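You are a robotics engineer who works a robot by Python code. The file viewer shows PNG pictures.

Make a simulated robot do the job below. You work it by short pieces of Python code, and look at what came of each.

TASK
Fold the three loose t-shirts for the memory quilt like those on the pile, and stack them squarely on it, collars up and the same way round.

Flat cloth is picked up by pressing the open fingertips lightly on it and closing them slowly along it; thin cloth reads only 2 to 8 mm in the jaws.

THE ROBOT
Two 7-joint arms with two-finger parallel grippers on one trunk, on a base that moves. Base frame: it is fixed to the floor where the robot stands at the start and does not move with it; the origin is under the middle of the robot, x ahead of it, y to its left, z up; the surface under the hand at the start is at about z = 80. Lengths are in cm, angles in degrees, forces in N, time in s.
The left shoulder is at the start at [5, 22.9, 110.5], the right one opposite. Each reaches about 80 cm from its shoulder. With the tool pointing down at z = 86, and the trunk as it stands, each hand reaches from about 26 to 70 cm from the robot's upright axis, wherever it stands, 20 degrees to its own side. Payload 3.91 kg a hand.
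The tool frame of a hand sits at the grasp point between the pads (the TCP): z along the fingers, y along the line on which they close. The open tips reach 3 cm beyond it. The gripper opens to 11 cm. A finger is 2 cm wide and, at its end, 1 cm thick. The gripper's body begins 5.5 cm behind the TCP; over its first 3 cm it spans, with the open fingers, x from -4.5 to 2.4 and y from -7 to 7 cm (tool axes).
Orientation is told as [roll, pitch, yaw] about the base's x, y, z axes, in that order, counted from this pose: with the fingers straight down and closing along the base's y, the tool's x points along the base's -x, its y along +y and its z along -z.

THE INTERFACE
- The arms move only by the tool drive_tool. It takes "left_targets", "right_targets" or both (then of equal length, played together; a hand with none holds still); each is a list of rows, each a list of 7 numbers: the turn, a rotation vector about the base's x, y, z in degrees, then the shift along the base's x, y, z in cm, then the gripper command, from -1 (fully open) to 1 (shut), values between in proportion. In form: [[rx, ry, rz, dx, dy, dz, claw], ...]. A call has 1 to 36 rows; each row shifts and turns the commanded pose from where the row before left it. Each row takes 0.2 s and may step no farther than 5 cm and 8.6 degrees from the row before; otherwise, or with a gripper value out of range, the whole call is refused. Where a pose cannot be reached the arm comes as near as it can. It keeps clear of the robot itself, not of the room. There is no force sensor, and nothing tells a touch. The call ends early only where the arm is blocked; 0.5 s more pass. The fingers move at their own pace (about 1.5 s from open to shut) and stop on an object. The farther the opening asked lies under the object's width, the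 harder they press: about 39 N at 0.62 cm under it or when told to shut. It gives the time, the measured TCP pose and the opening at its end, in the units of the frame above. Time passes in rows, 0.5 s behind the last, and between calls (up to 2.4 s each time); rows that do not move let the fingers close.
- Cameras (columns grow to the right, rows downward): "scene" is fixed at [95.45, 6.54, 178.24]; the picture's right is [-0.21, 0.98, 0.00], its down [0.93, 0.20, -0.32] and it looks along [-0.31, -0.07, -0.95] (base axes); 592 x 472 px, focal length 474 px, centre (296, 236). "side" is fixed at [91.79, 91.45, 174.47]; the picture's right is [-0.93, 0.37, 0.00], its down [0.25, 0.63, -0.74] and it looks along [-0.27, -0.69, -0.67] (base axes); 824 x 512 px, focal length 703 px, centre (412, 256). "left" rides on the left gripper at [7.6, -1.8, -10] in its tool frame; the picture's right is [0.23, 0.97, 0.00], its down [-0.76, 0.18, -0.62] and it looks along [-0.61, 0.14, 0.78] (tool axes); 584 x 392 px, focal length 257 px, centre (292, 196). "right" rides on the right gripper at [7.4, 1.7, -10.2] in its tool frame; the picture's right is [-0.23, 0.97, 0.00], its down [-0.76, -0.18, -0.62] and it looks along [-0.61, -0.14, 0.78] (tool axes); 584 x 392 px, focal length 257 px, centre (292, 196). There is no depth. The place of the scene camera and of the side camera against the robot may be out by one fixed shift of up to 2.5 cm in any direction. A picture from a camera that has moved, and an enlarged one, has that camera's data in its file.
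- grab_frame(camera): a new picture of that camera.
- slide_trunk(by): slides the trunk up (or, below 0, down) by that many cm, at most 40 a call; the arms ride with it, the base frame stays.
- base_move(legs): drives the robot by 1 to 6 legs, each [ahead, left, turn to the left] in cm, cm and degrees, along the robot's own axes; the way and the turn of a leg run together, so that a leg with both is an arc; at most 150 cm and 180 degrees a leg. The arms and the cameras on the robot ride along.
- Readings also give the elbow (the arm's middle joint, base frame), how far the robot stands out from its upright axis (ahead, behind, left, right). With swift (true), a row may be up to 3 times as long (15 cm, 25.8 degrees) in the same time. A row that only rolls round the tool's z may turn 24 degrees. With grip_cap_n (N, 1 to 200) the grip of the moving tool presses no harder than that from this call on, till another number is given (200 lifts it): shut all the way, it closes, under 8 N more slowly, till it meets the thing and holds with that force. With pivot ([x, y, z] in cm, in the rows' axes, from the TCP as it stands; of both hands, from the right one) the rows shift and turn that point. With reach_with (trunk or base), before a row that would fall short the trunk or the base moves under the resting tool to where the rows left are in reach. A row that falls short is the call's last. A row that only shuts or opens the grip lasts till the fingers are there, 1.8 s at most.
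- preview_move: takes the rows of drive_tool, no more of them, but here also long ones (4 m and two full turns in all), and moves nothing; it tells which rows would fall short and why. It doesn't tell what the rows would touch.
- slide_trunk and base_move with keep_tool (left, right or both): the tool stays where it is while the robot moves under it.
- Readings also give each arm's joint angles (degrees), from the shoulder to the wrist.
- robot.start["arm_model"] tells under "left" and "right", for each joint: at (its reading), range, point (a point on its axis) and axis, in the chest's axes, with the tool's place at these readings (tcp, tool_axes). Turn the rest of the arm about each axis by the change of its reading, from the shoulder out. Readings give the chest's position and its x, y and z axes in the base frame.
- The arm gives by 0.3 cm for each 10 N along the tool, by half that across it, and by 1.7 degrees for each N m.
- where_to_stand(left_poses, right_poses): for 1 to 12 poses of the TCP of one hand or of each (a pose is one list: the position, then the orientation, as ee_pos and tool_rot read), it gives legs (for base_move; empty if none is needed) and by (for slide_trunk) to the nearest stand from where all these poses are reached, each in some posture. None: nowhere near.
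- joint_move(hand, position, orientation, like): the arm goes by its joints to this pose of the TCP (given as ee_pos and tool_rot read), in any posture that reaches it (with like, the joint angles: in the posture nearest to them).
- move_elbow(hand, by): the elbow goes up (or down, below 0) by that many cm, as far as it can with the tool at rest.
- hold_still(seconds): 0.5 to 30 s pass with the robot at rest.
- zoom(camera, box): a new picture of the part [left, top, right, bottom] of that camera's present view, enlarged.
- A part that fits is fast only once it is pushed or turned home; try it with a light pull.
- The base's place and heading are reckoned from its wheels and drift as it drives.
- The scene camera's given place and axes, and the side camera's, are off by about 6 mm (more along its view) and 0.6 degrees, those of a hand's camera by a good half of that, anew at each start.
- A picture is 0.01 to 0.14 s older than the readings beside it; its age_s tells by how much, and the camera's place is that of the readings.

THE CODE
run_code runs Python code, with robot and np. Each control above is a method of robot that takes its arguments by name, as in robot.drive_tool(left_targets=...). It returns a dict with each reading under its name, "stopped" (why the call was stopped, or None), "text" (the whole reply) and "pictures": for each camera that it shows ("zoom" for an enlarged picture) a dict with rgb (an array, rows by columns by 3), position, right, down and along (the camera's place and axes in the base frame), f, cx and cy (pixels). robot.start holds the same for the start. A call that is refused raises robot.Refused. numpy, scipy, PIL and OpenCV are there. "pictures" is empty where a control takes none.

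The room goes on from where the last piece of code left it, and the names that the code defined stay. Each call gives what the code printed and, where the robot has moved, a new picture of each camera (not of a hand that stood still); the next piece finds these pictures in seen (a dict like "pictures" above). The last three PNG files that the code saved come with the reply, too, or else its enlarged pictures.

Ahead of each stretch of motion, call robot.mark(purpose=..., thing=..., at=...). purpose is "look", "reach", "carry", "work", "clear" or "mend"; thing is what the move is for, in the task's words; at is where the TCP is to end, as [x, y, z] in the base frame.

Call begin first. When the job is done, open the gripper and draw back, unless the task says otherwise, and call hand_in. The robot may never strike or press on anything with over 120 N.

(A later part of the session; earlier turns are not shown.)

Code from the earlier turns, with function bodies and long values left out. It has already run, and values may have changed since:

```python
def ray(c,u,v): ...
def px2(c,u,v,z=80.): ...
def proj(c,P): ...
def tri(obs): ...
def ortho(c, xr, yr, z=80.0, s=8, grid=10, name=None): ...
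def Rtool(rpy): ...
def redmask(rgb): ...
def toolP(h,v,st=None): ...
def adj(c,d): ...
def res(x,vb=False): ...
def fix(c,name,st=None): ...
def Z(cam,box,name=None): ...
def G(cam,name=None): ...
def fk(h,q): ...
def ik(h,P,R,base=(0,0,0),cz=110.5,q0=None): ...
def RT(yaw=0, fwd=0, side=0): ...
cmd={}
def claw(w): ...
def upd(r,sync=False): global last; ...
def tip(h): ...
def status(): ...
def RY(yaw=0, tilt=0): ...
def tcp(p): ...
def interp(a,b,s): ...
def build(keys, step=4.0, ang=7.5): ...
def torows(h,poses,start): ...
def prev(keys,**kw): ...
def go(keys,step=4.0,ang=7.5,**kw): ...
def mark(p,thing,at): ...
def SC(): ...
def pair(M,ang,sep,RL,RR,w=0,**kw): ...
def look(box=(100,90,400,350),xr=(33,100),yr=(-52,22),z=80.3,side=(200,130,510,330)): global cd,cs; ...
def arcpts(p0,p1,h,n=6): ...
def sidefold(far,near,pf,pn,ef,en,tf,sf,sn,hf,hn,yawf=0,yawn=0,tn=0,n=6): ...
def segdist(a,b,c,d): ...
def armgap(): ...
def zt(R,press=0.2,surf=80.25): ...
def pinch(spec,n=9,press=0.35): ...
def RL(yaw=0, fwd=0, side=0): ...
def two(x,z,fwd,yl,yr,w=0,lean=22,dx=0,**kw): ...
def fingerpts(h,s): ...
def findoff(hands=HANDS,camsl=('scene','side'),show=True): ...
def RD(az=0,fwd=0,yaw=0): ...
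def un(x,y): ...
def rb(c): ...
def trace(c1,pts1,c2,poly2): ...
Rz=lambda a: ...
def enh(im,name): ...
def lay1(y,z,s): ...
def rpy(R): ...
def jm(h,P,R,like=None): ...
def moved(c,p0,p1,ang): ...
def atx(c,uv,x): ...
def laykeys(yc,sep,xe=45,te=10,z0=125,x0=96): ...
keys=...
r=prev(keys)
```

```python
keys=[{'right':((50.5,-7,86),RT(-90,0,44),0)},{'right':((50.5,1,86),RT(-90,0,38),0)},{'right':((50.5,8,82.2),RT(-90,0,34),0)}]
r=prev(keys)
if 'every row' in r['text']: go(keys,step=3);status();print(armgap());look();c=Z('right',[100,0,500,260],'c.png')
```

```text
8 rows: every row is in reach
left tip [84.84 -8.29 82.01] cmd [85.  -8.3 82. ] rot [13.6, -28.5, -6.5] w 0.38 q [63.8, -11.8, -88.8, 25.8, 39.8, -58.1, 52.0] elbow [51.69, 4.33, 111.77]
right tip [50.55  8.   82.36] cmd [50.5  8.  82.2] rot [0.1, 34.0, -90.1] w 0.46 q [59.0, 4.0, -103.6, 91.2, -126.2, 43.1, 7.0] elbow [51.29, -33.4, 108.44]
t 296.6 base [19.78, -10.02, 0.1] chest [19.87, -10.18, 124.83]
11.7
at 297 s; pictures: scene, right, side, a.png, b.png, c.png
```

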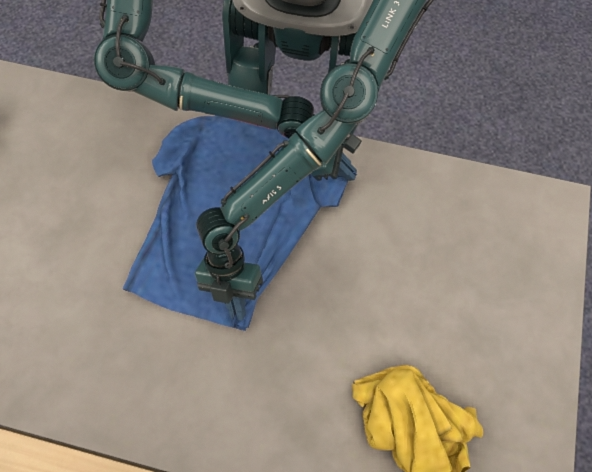

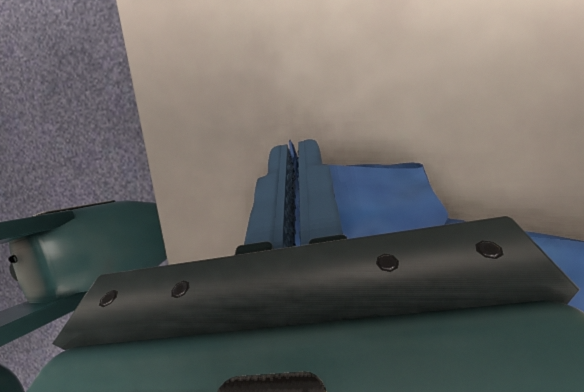

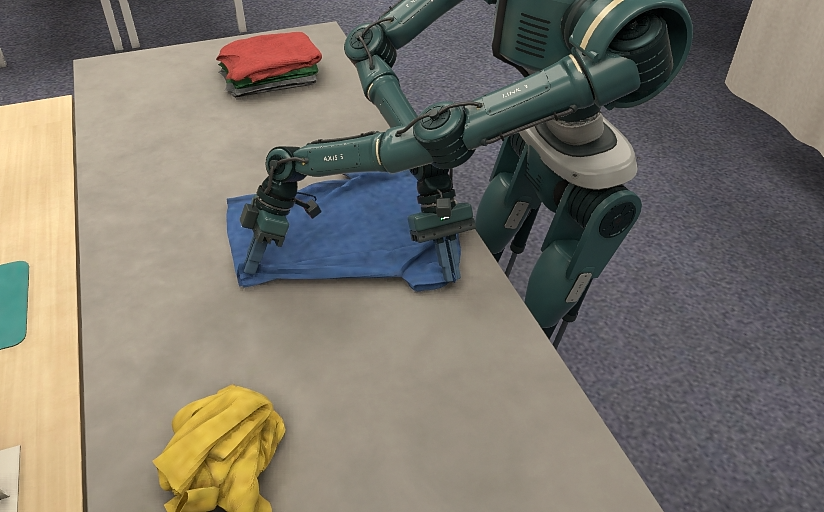

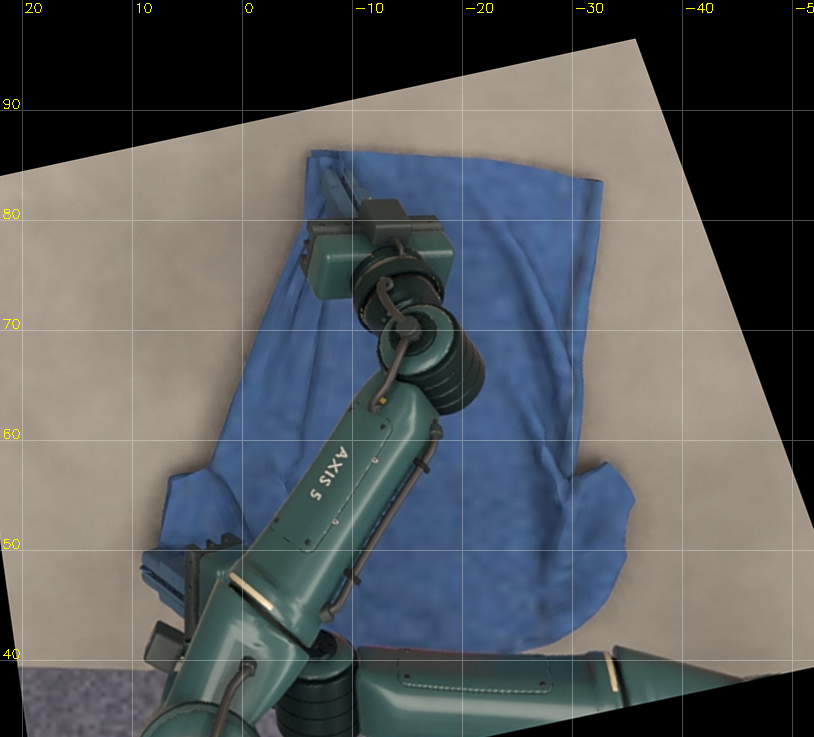

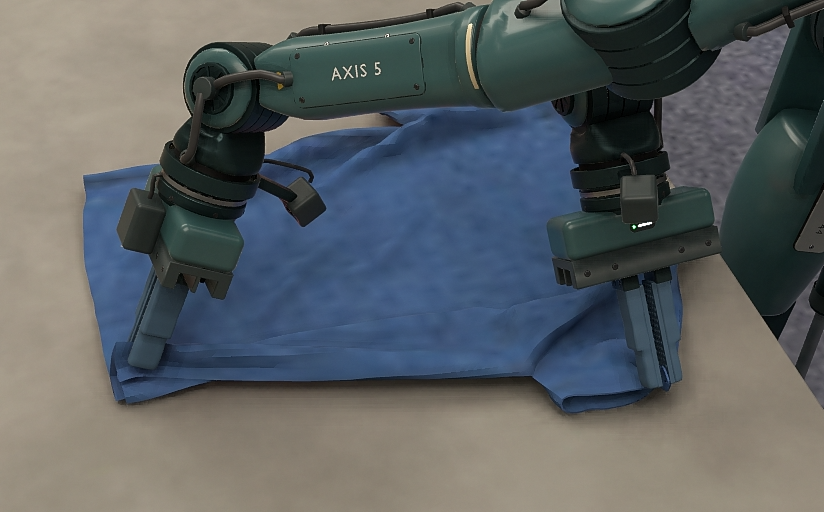

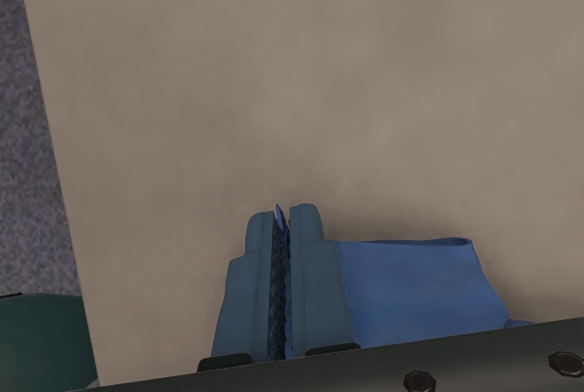

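```python
import inspect
status()
print(cmd)
```

```text
left tip [84.84 -8.29 82.01] cmd [85.  -8.3 82. ] rot [13.6, -28.5, -6.5] w 0.38 q [63.8, -11.8, -88.8, 25.8, 39.8, -58.1, 52.0] elbow [51.69, 4.33, 111.77]
right tip [50.55  8.   82.36] cmd [50.5  8.  82.2] rot [0.1, 34.0, -90.1] w 0.46 q [59.0, 4.0, -103.6, 91.2, -126.2, 43.1, 7.0] elbow [51.29, -33.4, 108.44]
t 296.6 base [19.78, -10.02, 0.1] chest [19.87, -10.18, 124.83]
{'left': (array([85. , -8.3, 82. ]), array([[-8.74619707e-01, -6.05278562e-19,  4.84809620e-01],
       [ 1.00797588e-01,  9.78147601e-01,  1.81843662e-01],
       [-4.74215367e-01,  2.07911691e-01, -8.55507168e-01]]), 0), 'right': (array([50.5,  8. , 82.2]), array([[-2.22044605e-16,  1.00000000e+00,  0.00000000e+00],
       [ 8.29037573e-01,  1.84083320e-16,  5.59192903e-01],
       [ 5.59192903e-01,  1.24165767e-16, -8.29037573e-01]]), 0)}
at 297 s; pictures: none, as the robot has not moved
```

```python
look()
```

```text
at 297 s; pictures: a.png, b.png
```

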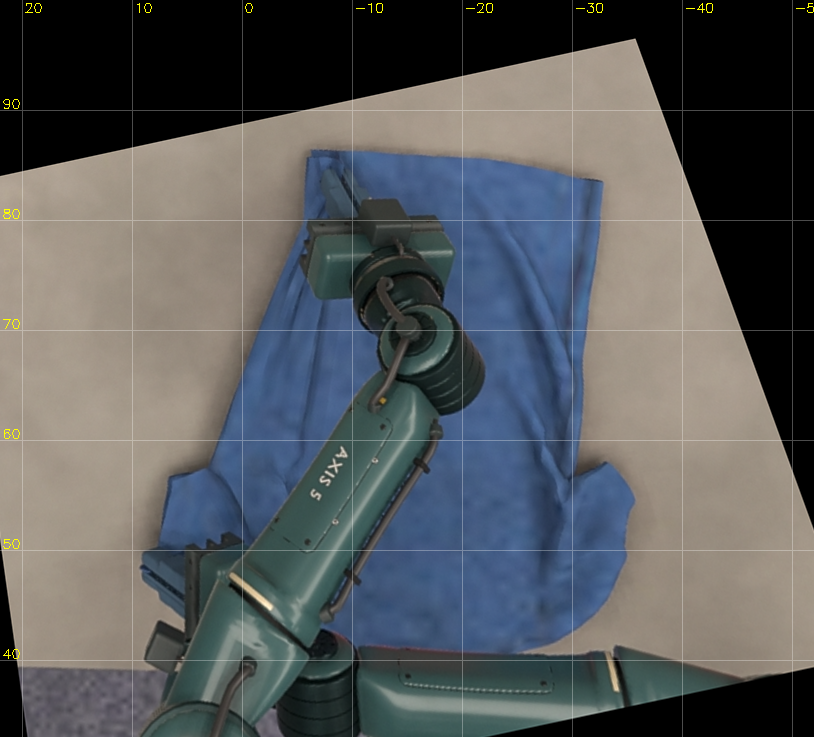

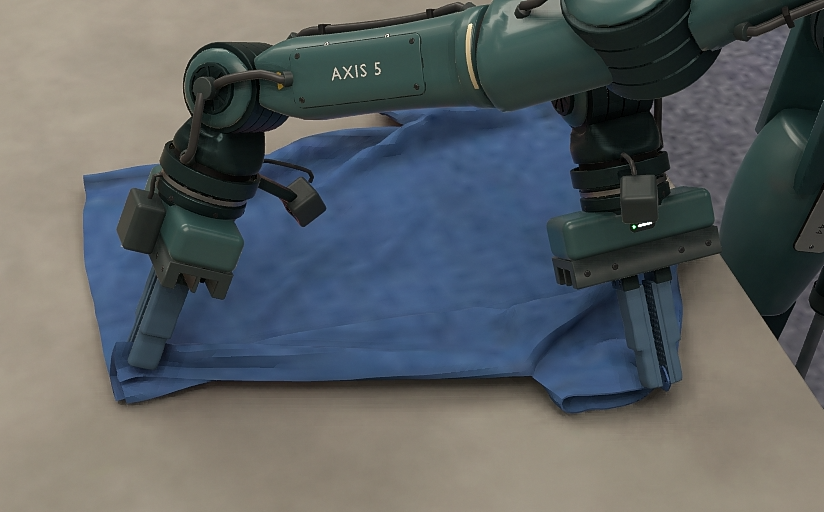

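```python
mark('work','blue t-shirt',(50.5,-12.8,85))
keys=[{'right':((50.5,6,85.5),RT(-90,0,36),0)},{'right':((50.5,1,89.3),RT(-90,0,40),0)},{'right':((50.5,-5,90),RT(-90,0,44),0)},{'right':((50.5,-10.5,87.3),RT(-90,0,47),0)},{'right':((50.5,-12.6,83.2),RT(-90,0,48),0)}]
r=prev(keys,step=3.0)
if 'every row' in r['text']:
    go(keys,step=3.0);status();look()
```

```text
13 rows: every row is in reach
left tip [84.85 -8.29 81.99] cmd [85.  -8.3 82. ] rot [13.6, -28.5, -6.5] w 0.38 q [63.8, -11.8, -88.8, 25.8, 39.8, -58.1, 52.0] elbow [51.69, 4.33, 111.77]
right tip [ 50.38 -12.48  83.35] cmd [ 50.5 -12.6  83.2] rot [-0.1, 48.1, -90.1] w 0.45 q [67.0, 44.3, -118.7, 112.3, -102.4, 11.5, -28.8] elbow [46.02, -53.44, 114.54]
t 300.0 base [19.78, -10.02, 0.1] chest [19.88, -10.17, 124.83]
at 300 s; pictures: scene, right, side, a.png, b.png
```

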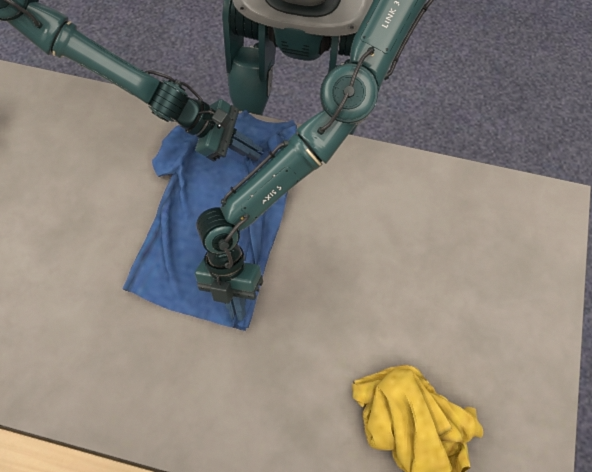

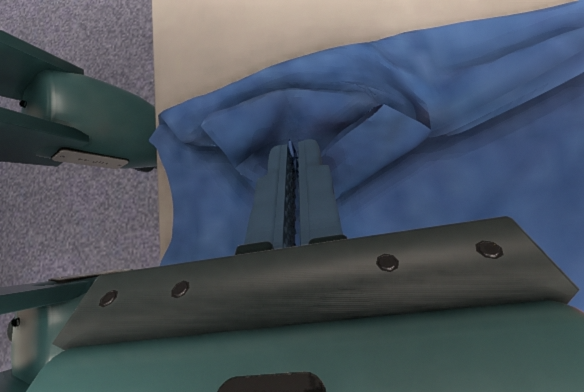

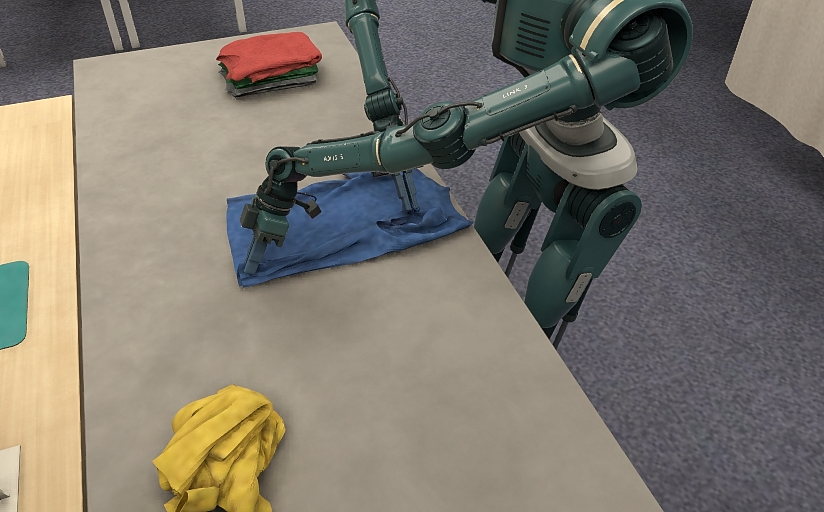

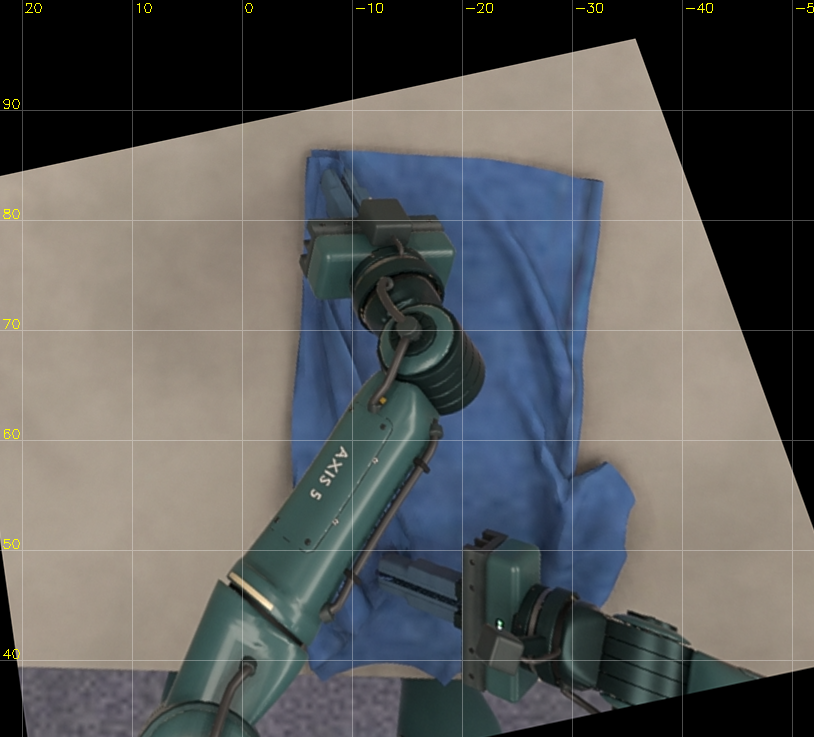

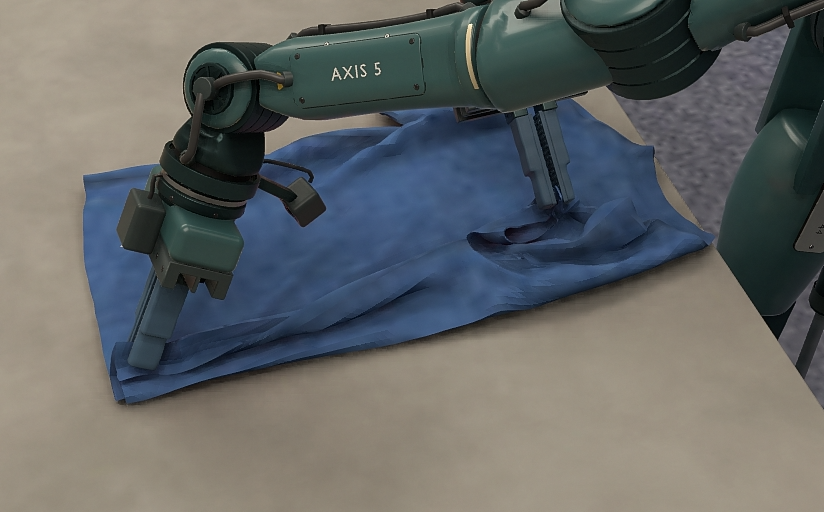

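```python
mark('clear','blue t-shirt',(50.5,-20,92))
keys=[{'left':((85,-9.6,81.7),RT(0,29,11),3.5),'right':((50.5,-13.8,82.4),RT(-90,0,44),3.8),'n':3},
{'left':((85,-12,81.4),RT(0,29,8),3.5),'right':((50.5,-16.5,81.8),RT(-90,0,36),4.2),'n':2},
{'left':((85,-14.5,81.6),RT(0,29,4),3.5),'right':((50.5,-19.5,81.8),RT(-90,0,28),4.2),'n':2},
{'left':((80,-10,90),RT(0,24,0),4.2),'right':((52,-26,90),RT(-70,4,18),4.2)},
{'left':((66,6,98),RT(0,12,-8),4.2),'right':((58,-42,96),RT(-30,14,5),4.2)}]
r=prev(keys)
if 'every row' in r['text']:
    go(keys);status();look()
```

```text
17 rows: left hand would fall short: row 5, 7 (row 5: joint 2 at its end (1 is at the shoulder); short by 1.0 cm and 1.0 degrees; another posture of the arm reaches the last pose; with reach_with the robot looks for a place from which the rows are in reach)
at 300 s; pictures: scene, side
```

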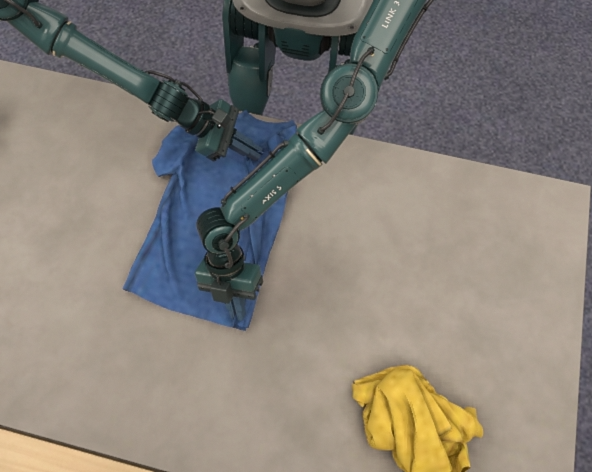

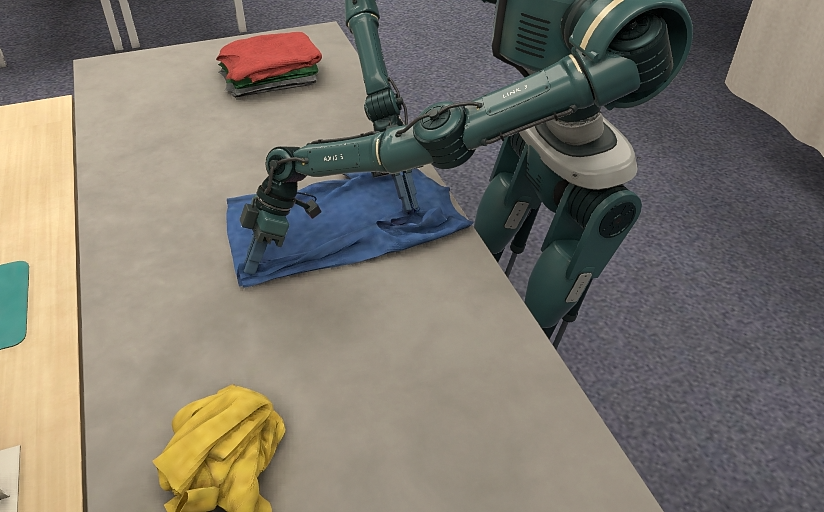

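```python
keys=[{'left':((84.7,-9.5,81.7),RT(0,30,7),3.5),'right':((50.5,-13.8,82.4),RT(-90,0,44),3.8),'n':3},
{'left':((84.3,-11.3,81.5),RT(0,31,1),3.5),'right':((50.5,-16.5,81.8),RT(-90,0,36),4.2),'n':2},
{'left':((83.8,-13,81.8),RT(0,31,-5),3.5),'right':((50.5,-19.5,81.8),RT(-90,0,28),4.2),'n':2},
{'left':((79,-9,90),RT(0,26,-6),4.2),'right':((52,-26,90),RT(-70,4,18),4.2)},
{'left':((66,6,98),RT(0,12,-8),4.2),'right':((58,-42,96),RT(-30,14,5),4.2)}]
r=prev(keys)
if 'every row' in r['text']:
    go(keys);status();look()
```

```text
17 rows: every row is in reach
left tip [65.97  6.07 97.86] cmd [66.  6. 98.] rot [-8.2, -12.0, 1.8] w 4.15 q [66.9, 48.1, -73.9, 112.4, 68.4, -81.6, 62.7] elbow [45.57, 34.46, 117.33]
right tip [ 58.06 -42.24  96.08] cmd [ 58. -42.  96.] rot [11.5, -9.4, -31.5] w 4.22 q [98.6, 81.4, -116.8, 126.5, -107.5, 61.5, -100.4] elbow [31.22, -63.35, 125.49]
t 303.9 base [19.78, -10.02, -0.0] chest [19.9, -10.3, 125.52]
at 304 s; pictures: scene, right, left, side, a.png, b.png
```

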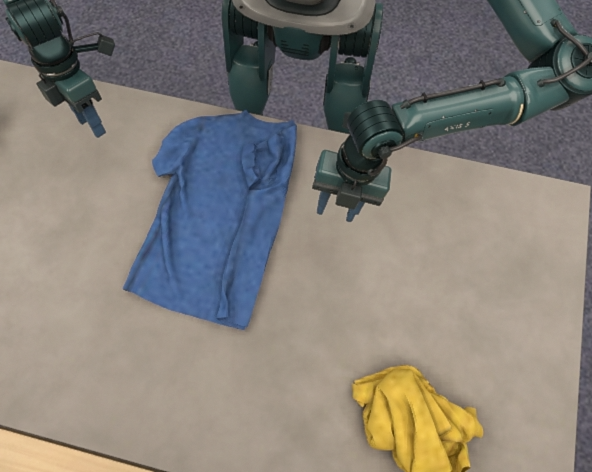

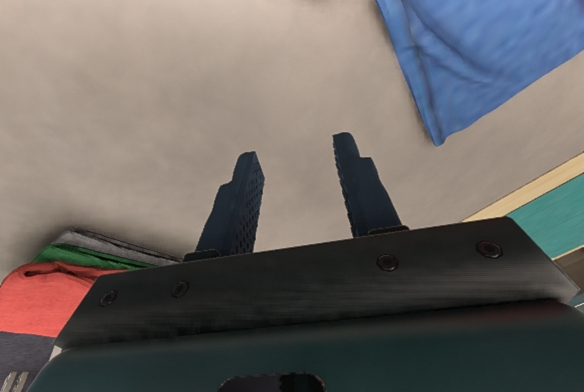

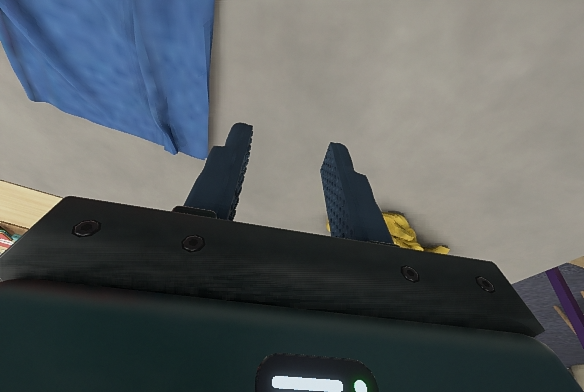

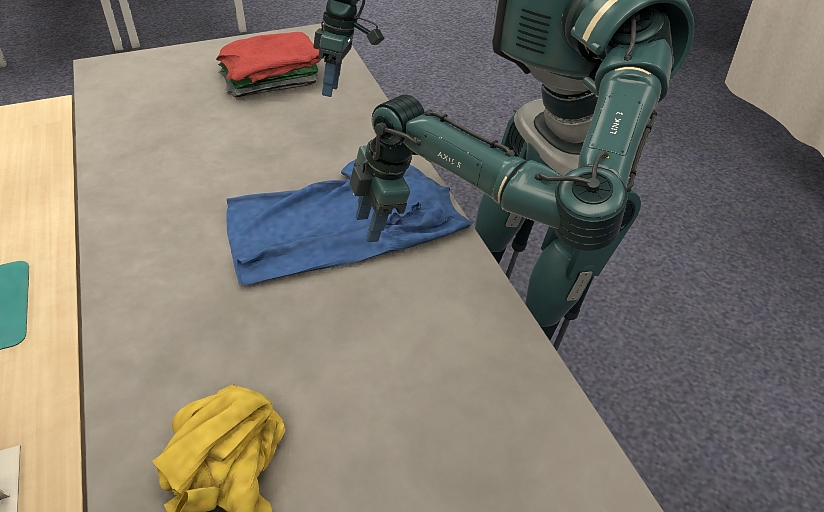

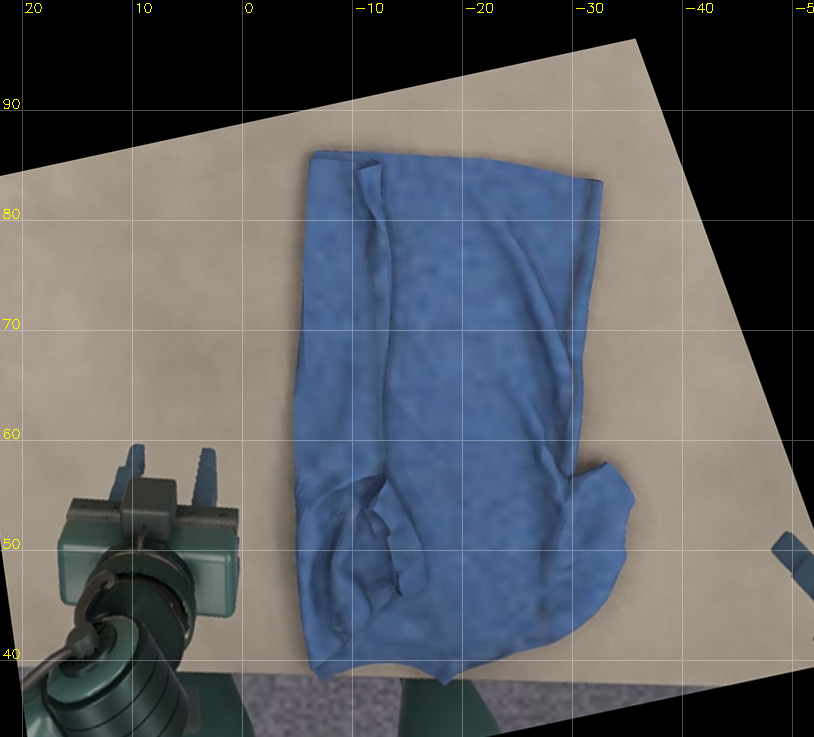

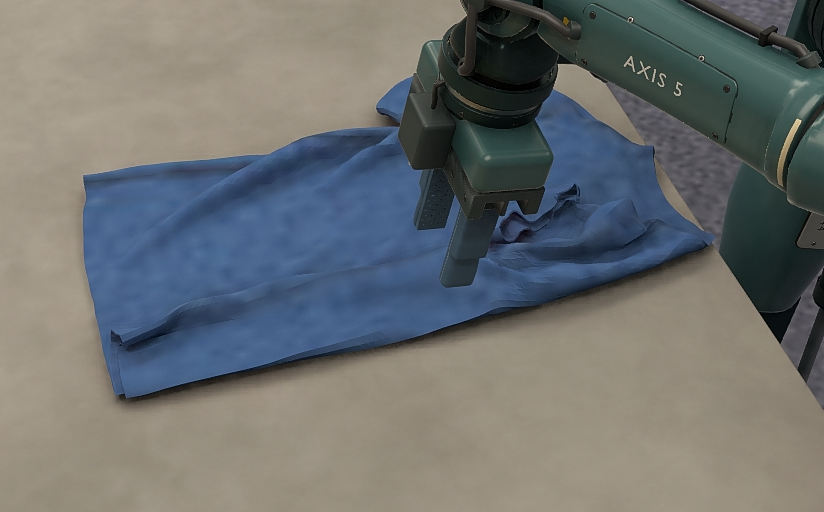

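```python
mark('reach','blue t-shirt',(83,-31,81))
r=robot.base_move(legs=[[0.3,-12.5,0]]);upd(r,True);status()
print(findoff(hands=('right',),camsl=('scene','side')))
c=Z('scene',[110,100,260,230],'a.png')
c=Z('side',[320,140,440,215],'b.png')
```

```text
left tip [66.22 -6.61 97.84] cmd [66.22 -6.61 97.84] rot [-8.3, -11.8, 2.0] w 4.15 q [66.9, 47.9, -73.9, 112.2, 68.4, -81.7, 62.7] elbow [45.67, 21.68, 117.27]
right tip [ 58.44 -54.74  96.06] cmd [ 58.44 -54.74  96.06] rot [11.5, -9.4, -31.5] w 4.22 q [98.6, 81.3, -116.8, 126.6, -107.6, 61.6, -100.1] elbow [31.86, -76.28, 125.61]
t 305.9 base [20.37, -22.93, -0.0] chest [20.22, -22.94, 125.48]
[ 1.1 -0.7  0. ]
at 306 s; pictures: scene, right, left, side, off.png, a.png, b.png
```

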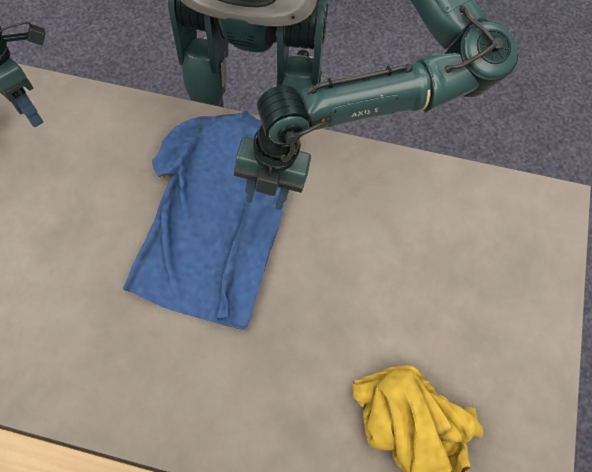

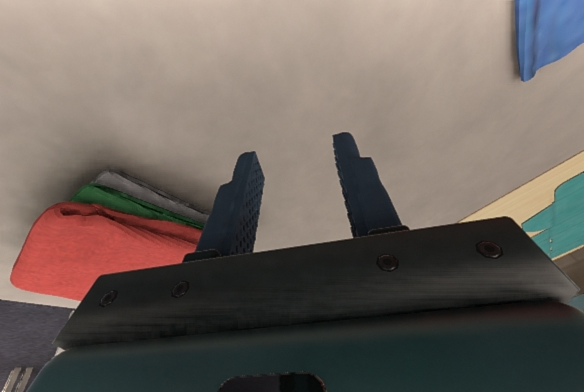

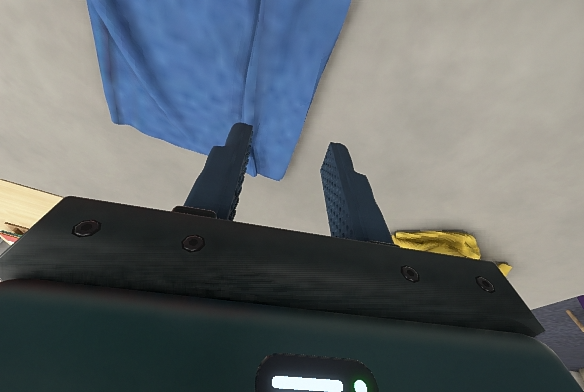

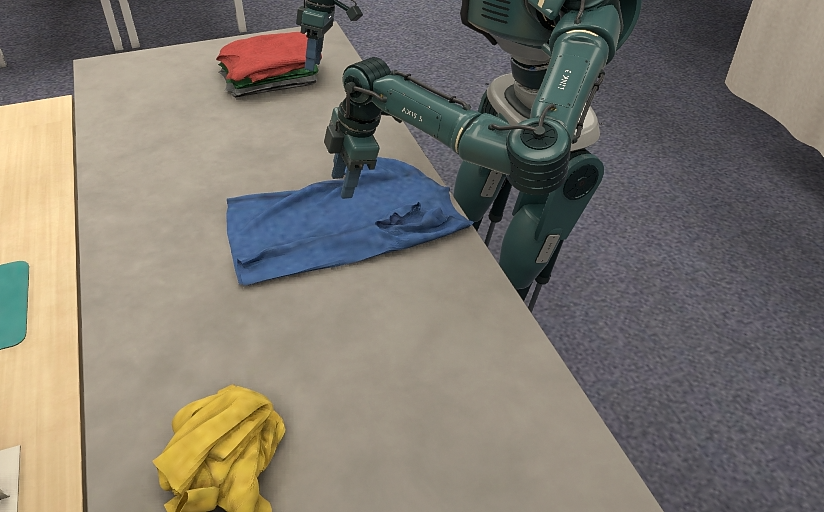

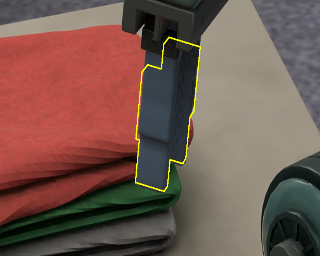

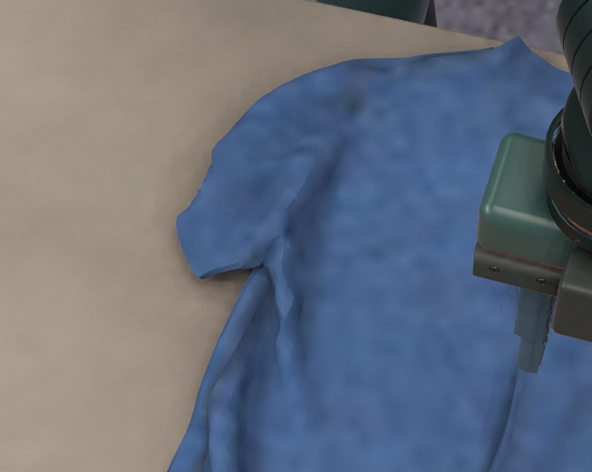

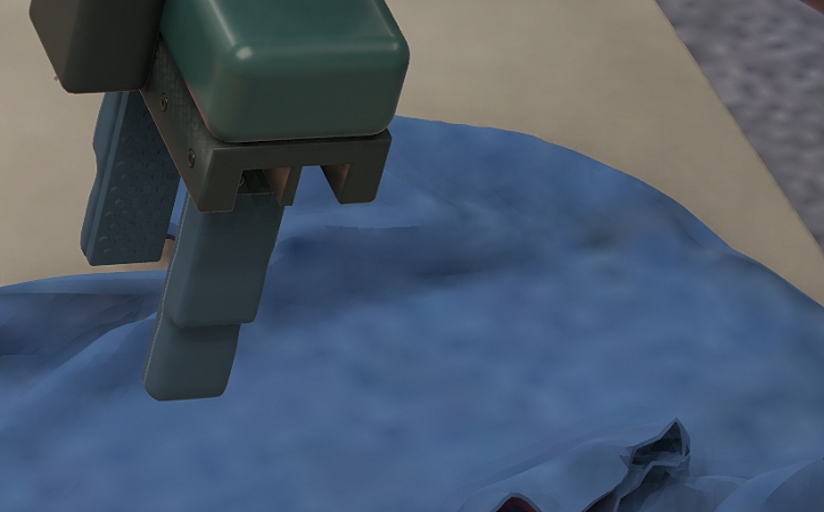

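```python
OFF=np.array([1.1,-0.8,0])
mark('reach','blue t-shirt',(83,-30.4,83))
keys=[{'left':((55,-24,92),RT(0,4,-8),4.2),'right':((74,-40,92),RT(-8,24,2),4.2)},
{'left':((49.6,-32.6,83.5),RT(0,0,-4),4.2),'right':((83,-30.5,83),RT(0,29,0),4.2)}]
r=prev(keys)
if 'every row' in r['text']:
    go(keys);status();print(armgap());look()
```

```text
10 rows: every row is in reach
left tip [ 49.61 -32.57  83.52] cmd [ 49.6 -32.6  83.5] rot [-4.0, -0.4, 0.2] w 4.15 q [53.1, 1.8, -91.5, 95.6, 52.3, -87.1, 94.0] elbow [49.94, -1.11, 106.41]
right tip [ 82.84 -30.39  82.86] cmd [ 83.  -30.5  83. ] rot [0.0, -29.0, 0.1] w 4.22 q [77.5, 11.1, -115.6, 62.0, -120.9, 46.3, -106.5] elbow [55.4, -50.01, 117.35]
t 308.5 base [20.37, -22.96, -0.0] chest [20.12, -22.92, 124.77]
17.3
at 309 s; pictures: scene, right, left, side, a.png, b.png
```

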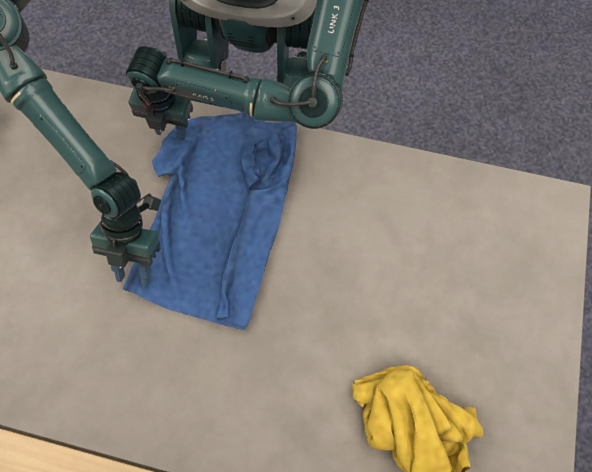

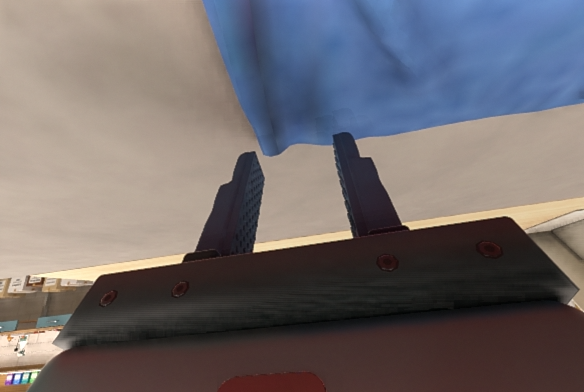

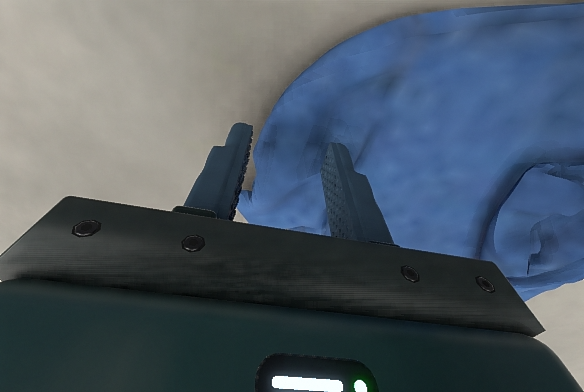

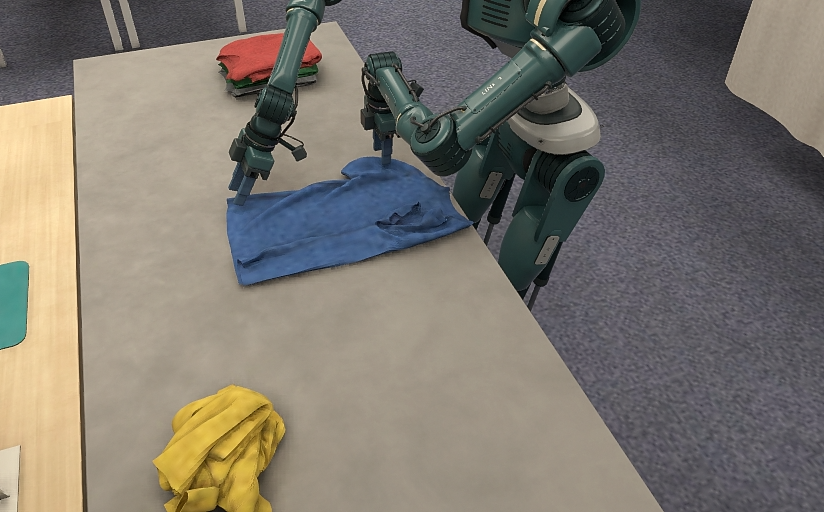

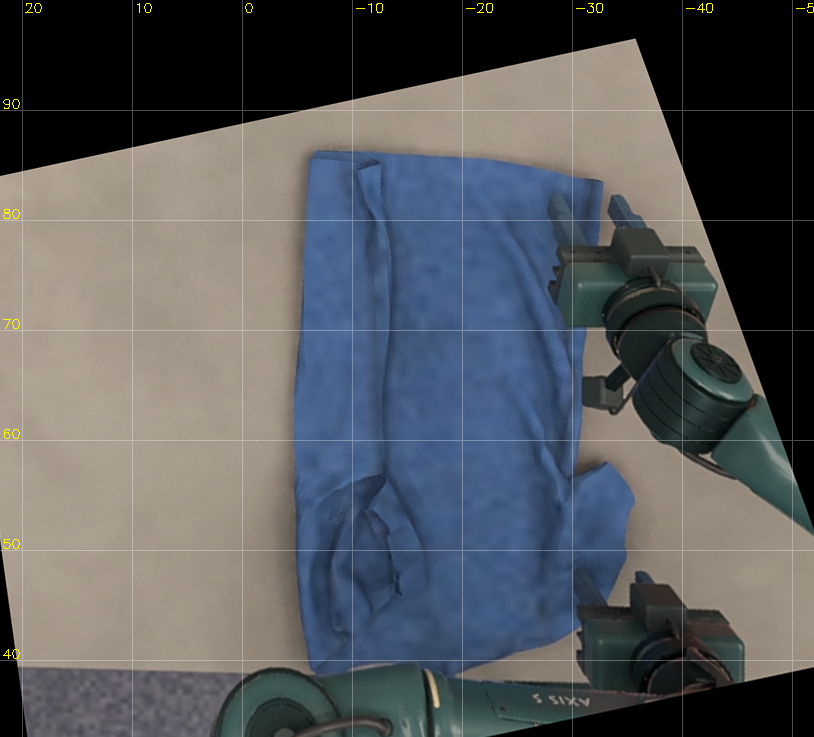

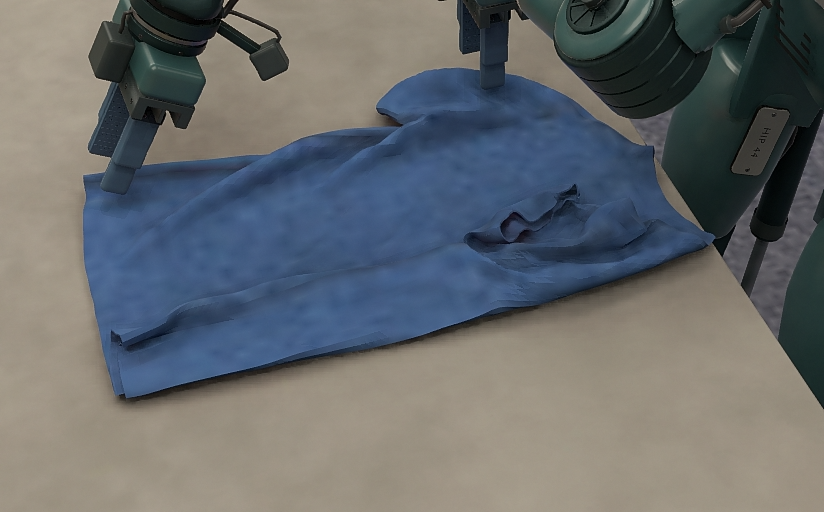

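```python
S=SC()
for z in (80.3,81,82):
    print(z,px2(S['right'],270,155,z),px2(S['right'],250,120,z),px2(S['left'],253,152,z),px2(S['left'],275,105,z),px2(S['left'],253,190,z))
print(tri([(S['left'],253,152),(rb(S['side']),370,158)]))
```

```text
80.3 [ 86.1051587  -32.84082828  80.3       ] [ 82.02513573 -32.90036471  80.3       ] [ 52.16053975 -34.94814692  80.3       ] [ 48.49588145 -34.04043999  80.3       ] [ 55.53079164 -34.49184502  80.3       ]
81 [ 85.02732402 -32.58181938  81.        ] [ 81.22655302 -32.63728091  81.        ] [ 51.75307502 -34.87205056  81.        ] [ 48.24728685 -34.0036945   81.        ] [ 54.97721987 -34.43553024  81.        ]
82 [ 83.48756018 -32.21180666  82.        ] [ 80.08572057 -32.26144691  82.        ] [ 51.17098253 -34.76334147  82.        ] [ 47.8921517  -33.95120095  82.        ] [ 54.18640305 -34.35508056  82.        ]
(array([ 51.7114028 , -35.02009577,  81.66702326]), [[-4.0, 3.7], [1.4, 0.8]])
at 309 s; pictures: none, as the robot has not moved
```

```python
OFF=np.array([1.1,-0.4,0])
mark('reach','blue t-shirt',(83.3,-29.9,80.5))
pinch({'left':((50.3,-31.7),(0,0.8),80.3),'right':((83.3,-29.9),(0,0.9),80.2)},n=8)
status()
```

```text
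left tip [ 50.44 -31.18  80.4 ] cmd [ 50.3  -30.9   80.03] rot [-4.4, 0.0, 0.0] w 0.44 q [52.0, 4.4, -93.8, 93.0, 51.7, -81.8, 91.0] elbow [49.6, 0.48, 105.76]
right tip [ 83.26 -29.09  80.77] cmd [ 83.3  -29.    80.41] rot [0.3, -29.3, 0.0] w 0.34 q [74.1, 6.9, -115.5, 54.6, -120.5, 44.0, -108.2] elbow [54.7, -47.82, 115.43]
t 311.0 base [20.37, -22.96, -0.0] chest [19.96, -23.01, 124.67]
at 311 s; pictures: scene, right, left, side
```

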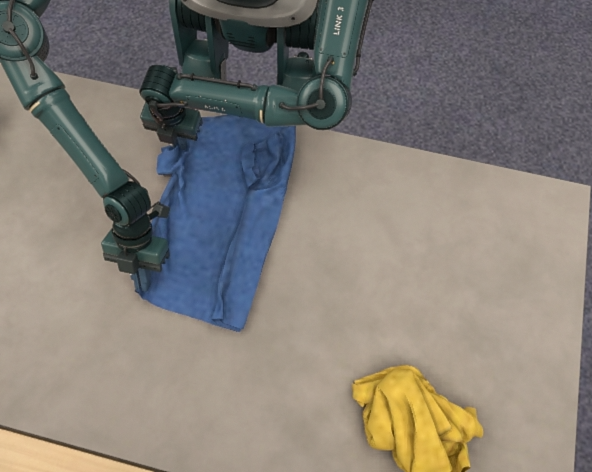

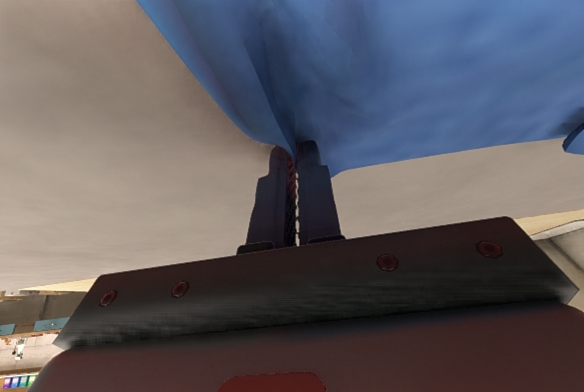

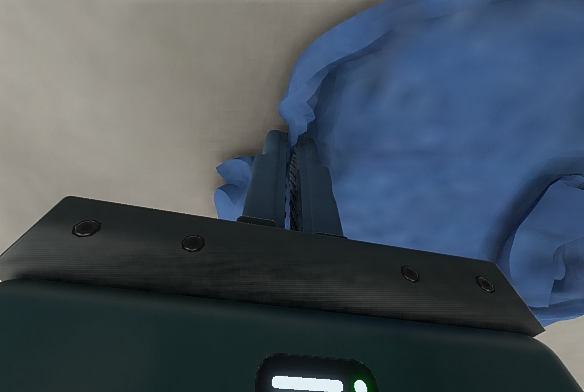

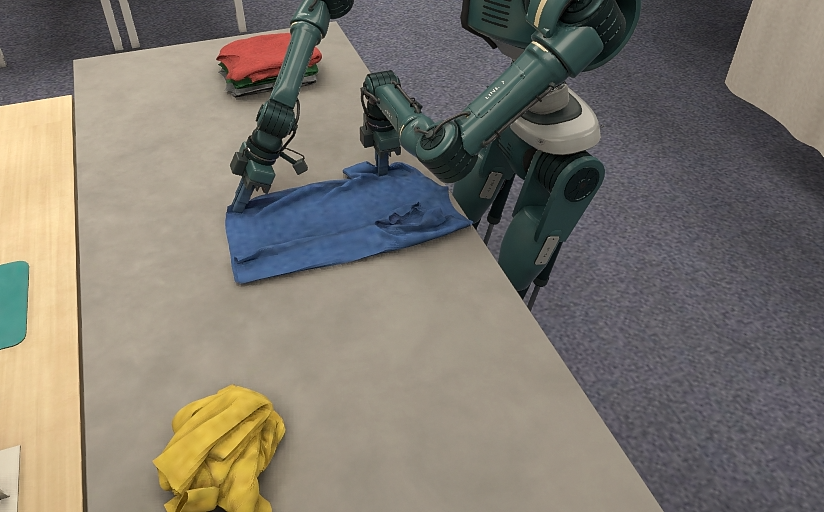

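```python
mark('work','blue t-shirt',(84,-23,85))
keys=sidefold('right','left',cmd['right'][0],cmd['left'][0],(84.3,-23.2,82.2),(50.3,-18.3,83),29,-12,-42,2.8,5.2)
r=prev(keys,step=3.0)
if 'every row' in r['text']:
    go(keys,step=3.0);status();print(armgap());look()
```

```text
10 rows: every row is in reach
left tip [ 50.43 -18.37  83.  ] cmd [ 50.3 -18.3  83. ] rot [-42.0, -0.1, 0.0] w 0.45 q [40.3, 50.5, -84.7, 115.3, 69.6, -36.5, 55.5] elbow [39.21, 22.45, 108.73]
right tip [ 84.15 -23.2   82.09] cmd [ 84.3 -23.2  82.2] rot [-13.7, -28.3, 6.5] w 0.34 q [70.8, -13.7, -116.0, 28.6, -115.4, 55.0, -120.2] elbow [52.8, -36.53, 113.96]
t 313.6 base [20.37, -22.96, -0.0] chest [20.09, -23.11, 124.79]
25.7
at 314 s; pictures: scene, right, left, side, a.png, b.png
```

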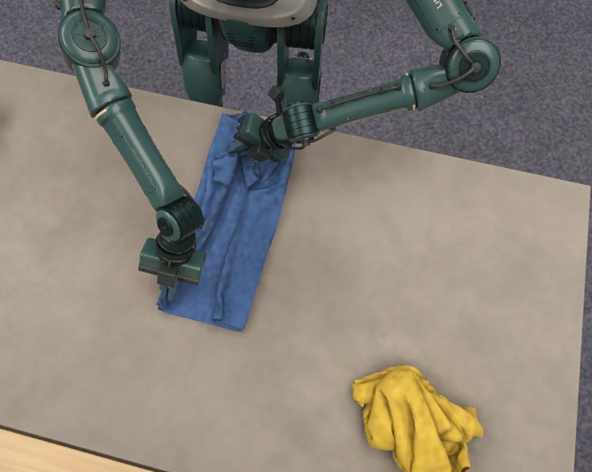

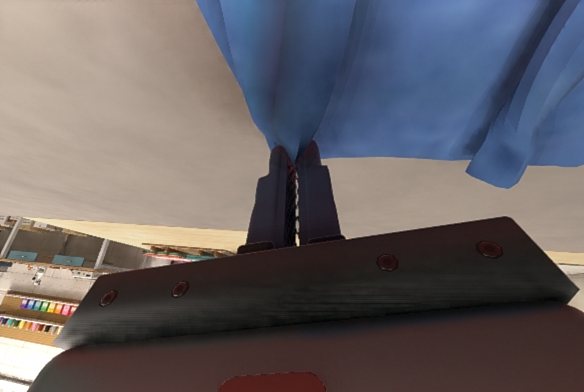

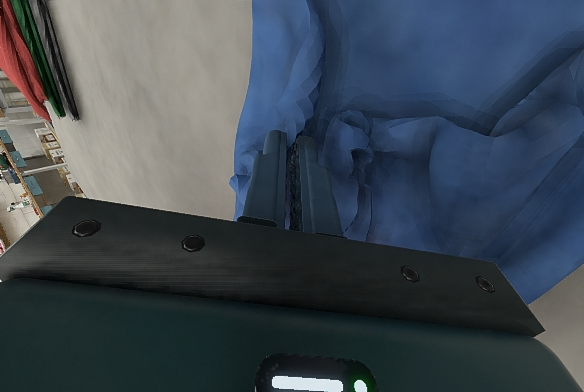

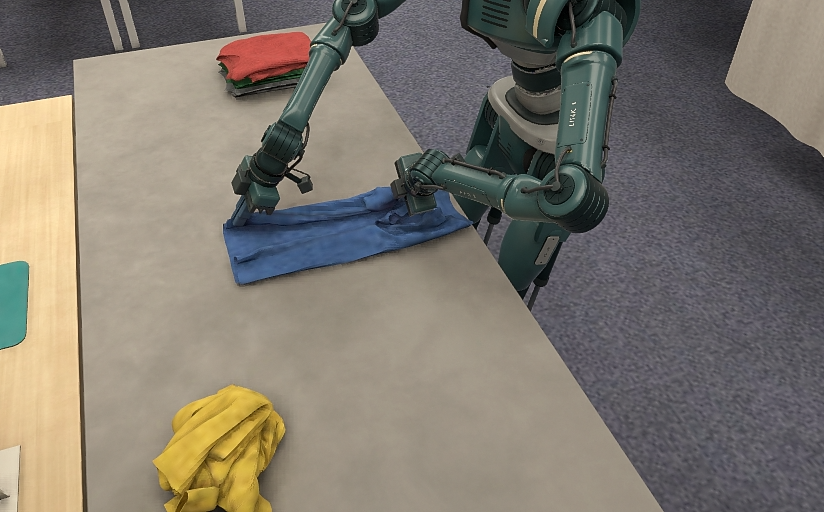

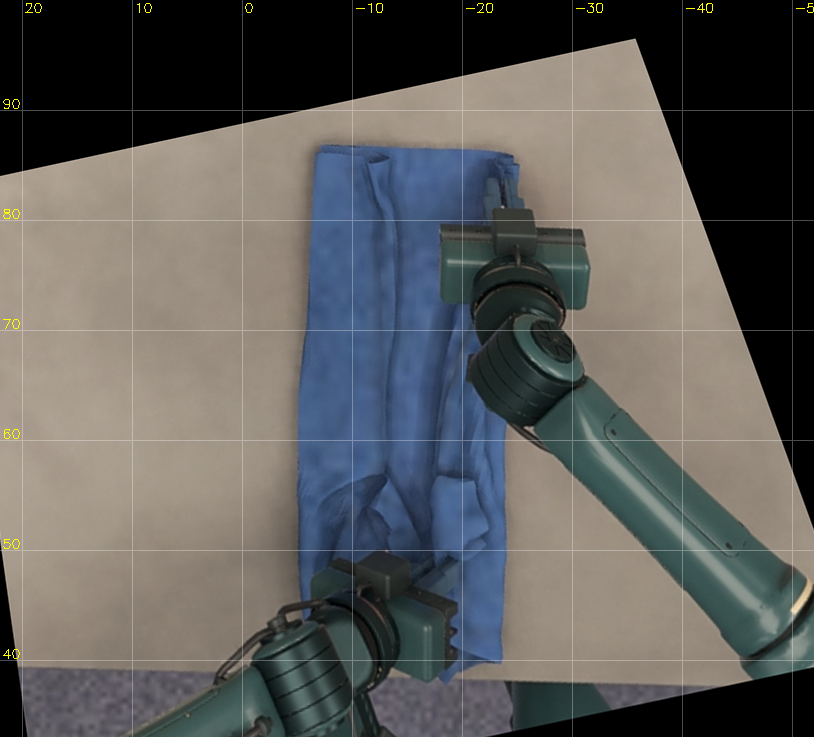

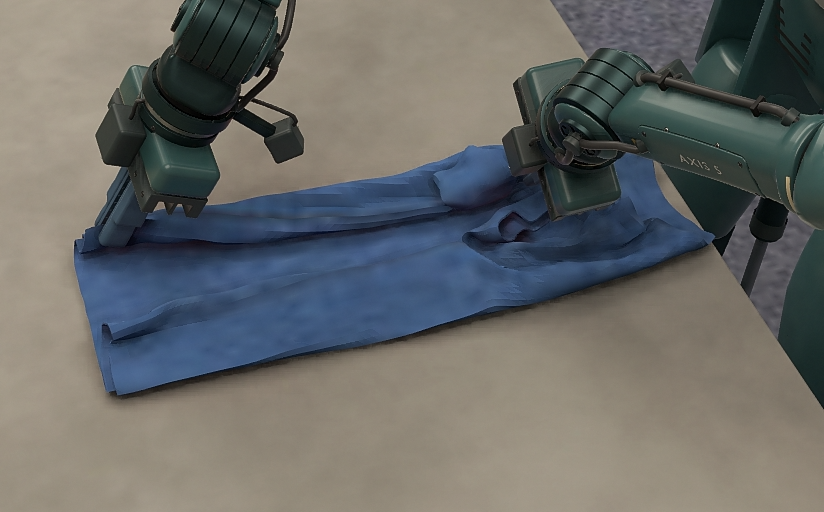

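```python
mark('clear','blue t-shirt',(80,-22,92))
keys=[{'right':((84.3,-22.2,81.9),RT(0,30,-8),3.5),'left':((50.3,-17.2,82.8),RT(0,0,-36),3.5),'n':3},
{'right':((84,-20.3,81.6),RT(0,31,-2),3.5),'left':((50.3,-15.6,82.8),RT(0,0,-30),3.5),'n':2},
{'right':((83.7,-18.2,81.8),RT(0,31,4),3.5),'left':((50.3,-14,84),RT(0,0,-26),3.5),'n':2},
{'right':((79,-21,90),RT(-6,26,8),4.2),'left':((53,-9,92),RT(-15,2,-22),4.2)},
{'right':((68,-34,97),RT(-30,14,14),4.2),'left':((62,4,97),RT(-50,6,-20),4.2)}]
r=prev(keys)
if 'every row' in r['text']:
    go(keys);status();look()
```

```text
15 rows: every row is in reach
left tip [62.09  3.88 96.95] cmd [62.  4. 97.] rot [-8.9, -19.1, -47.3] w 4.25 q [64.6, 72.3, -73.9, 112.6, 92.1, -68.2, -12.1] elbow [35.61, 29.07, 120.41]
right tip [ 67.91 -34.14  96.79] cmd [ 68. -34.  97.] rot [19.2, -4.7, -32.6] w 4.27 q [89.6, 42.8, -102.9, 109.2, -103.4, 59.7, -77.9] elbow [48.98, -65.3, 124.29]
t 317.7 base [20.37, -22.95, -0.0] chest [20.19, -22.99, 124.64]
at 318 s; pictures: scene, right, left, side, a.png, b.png
```

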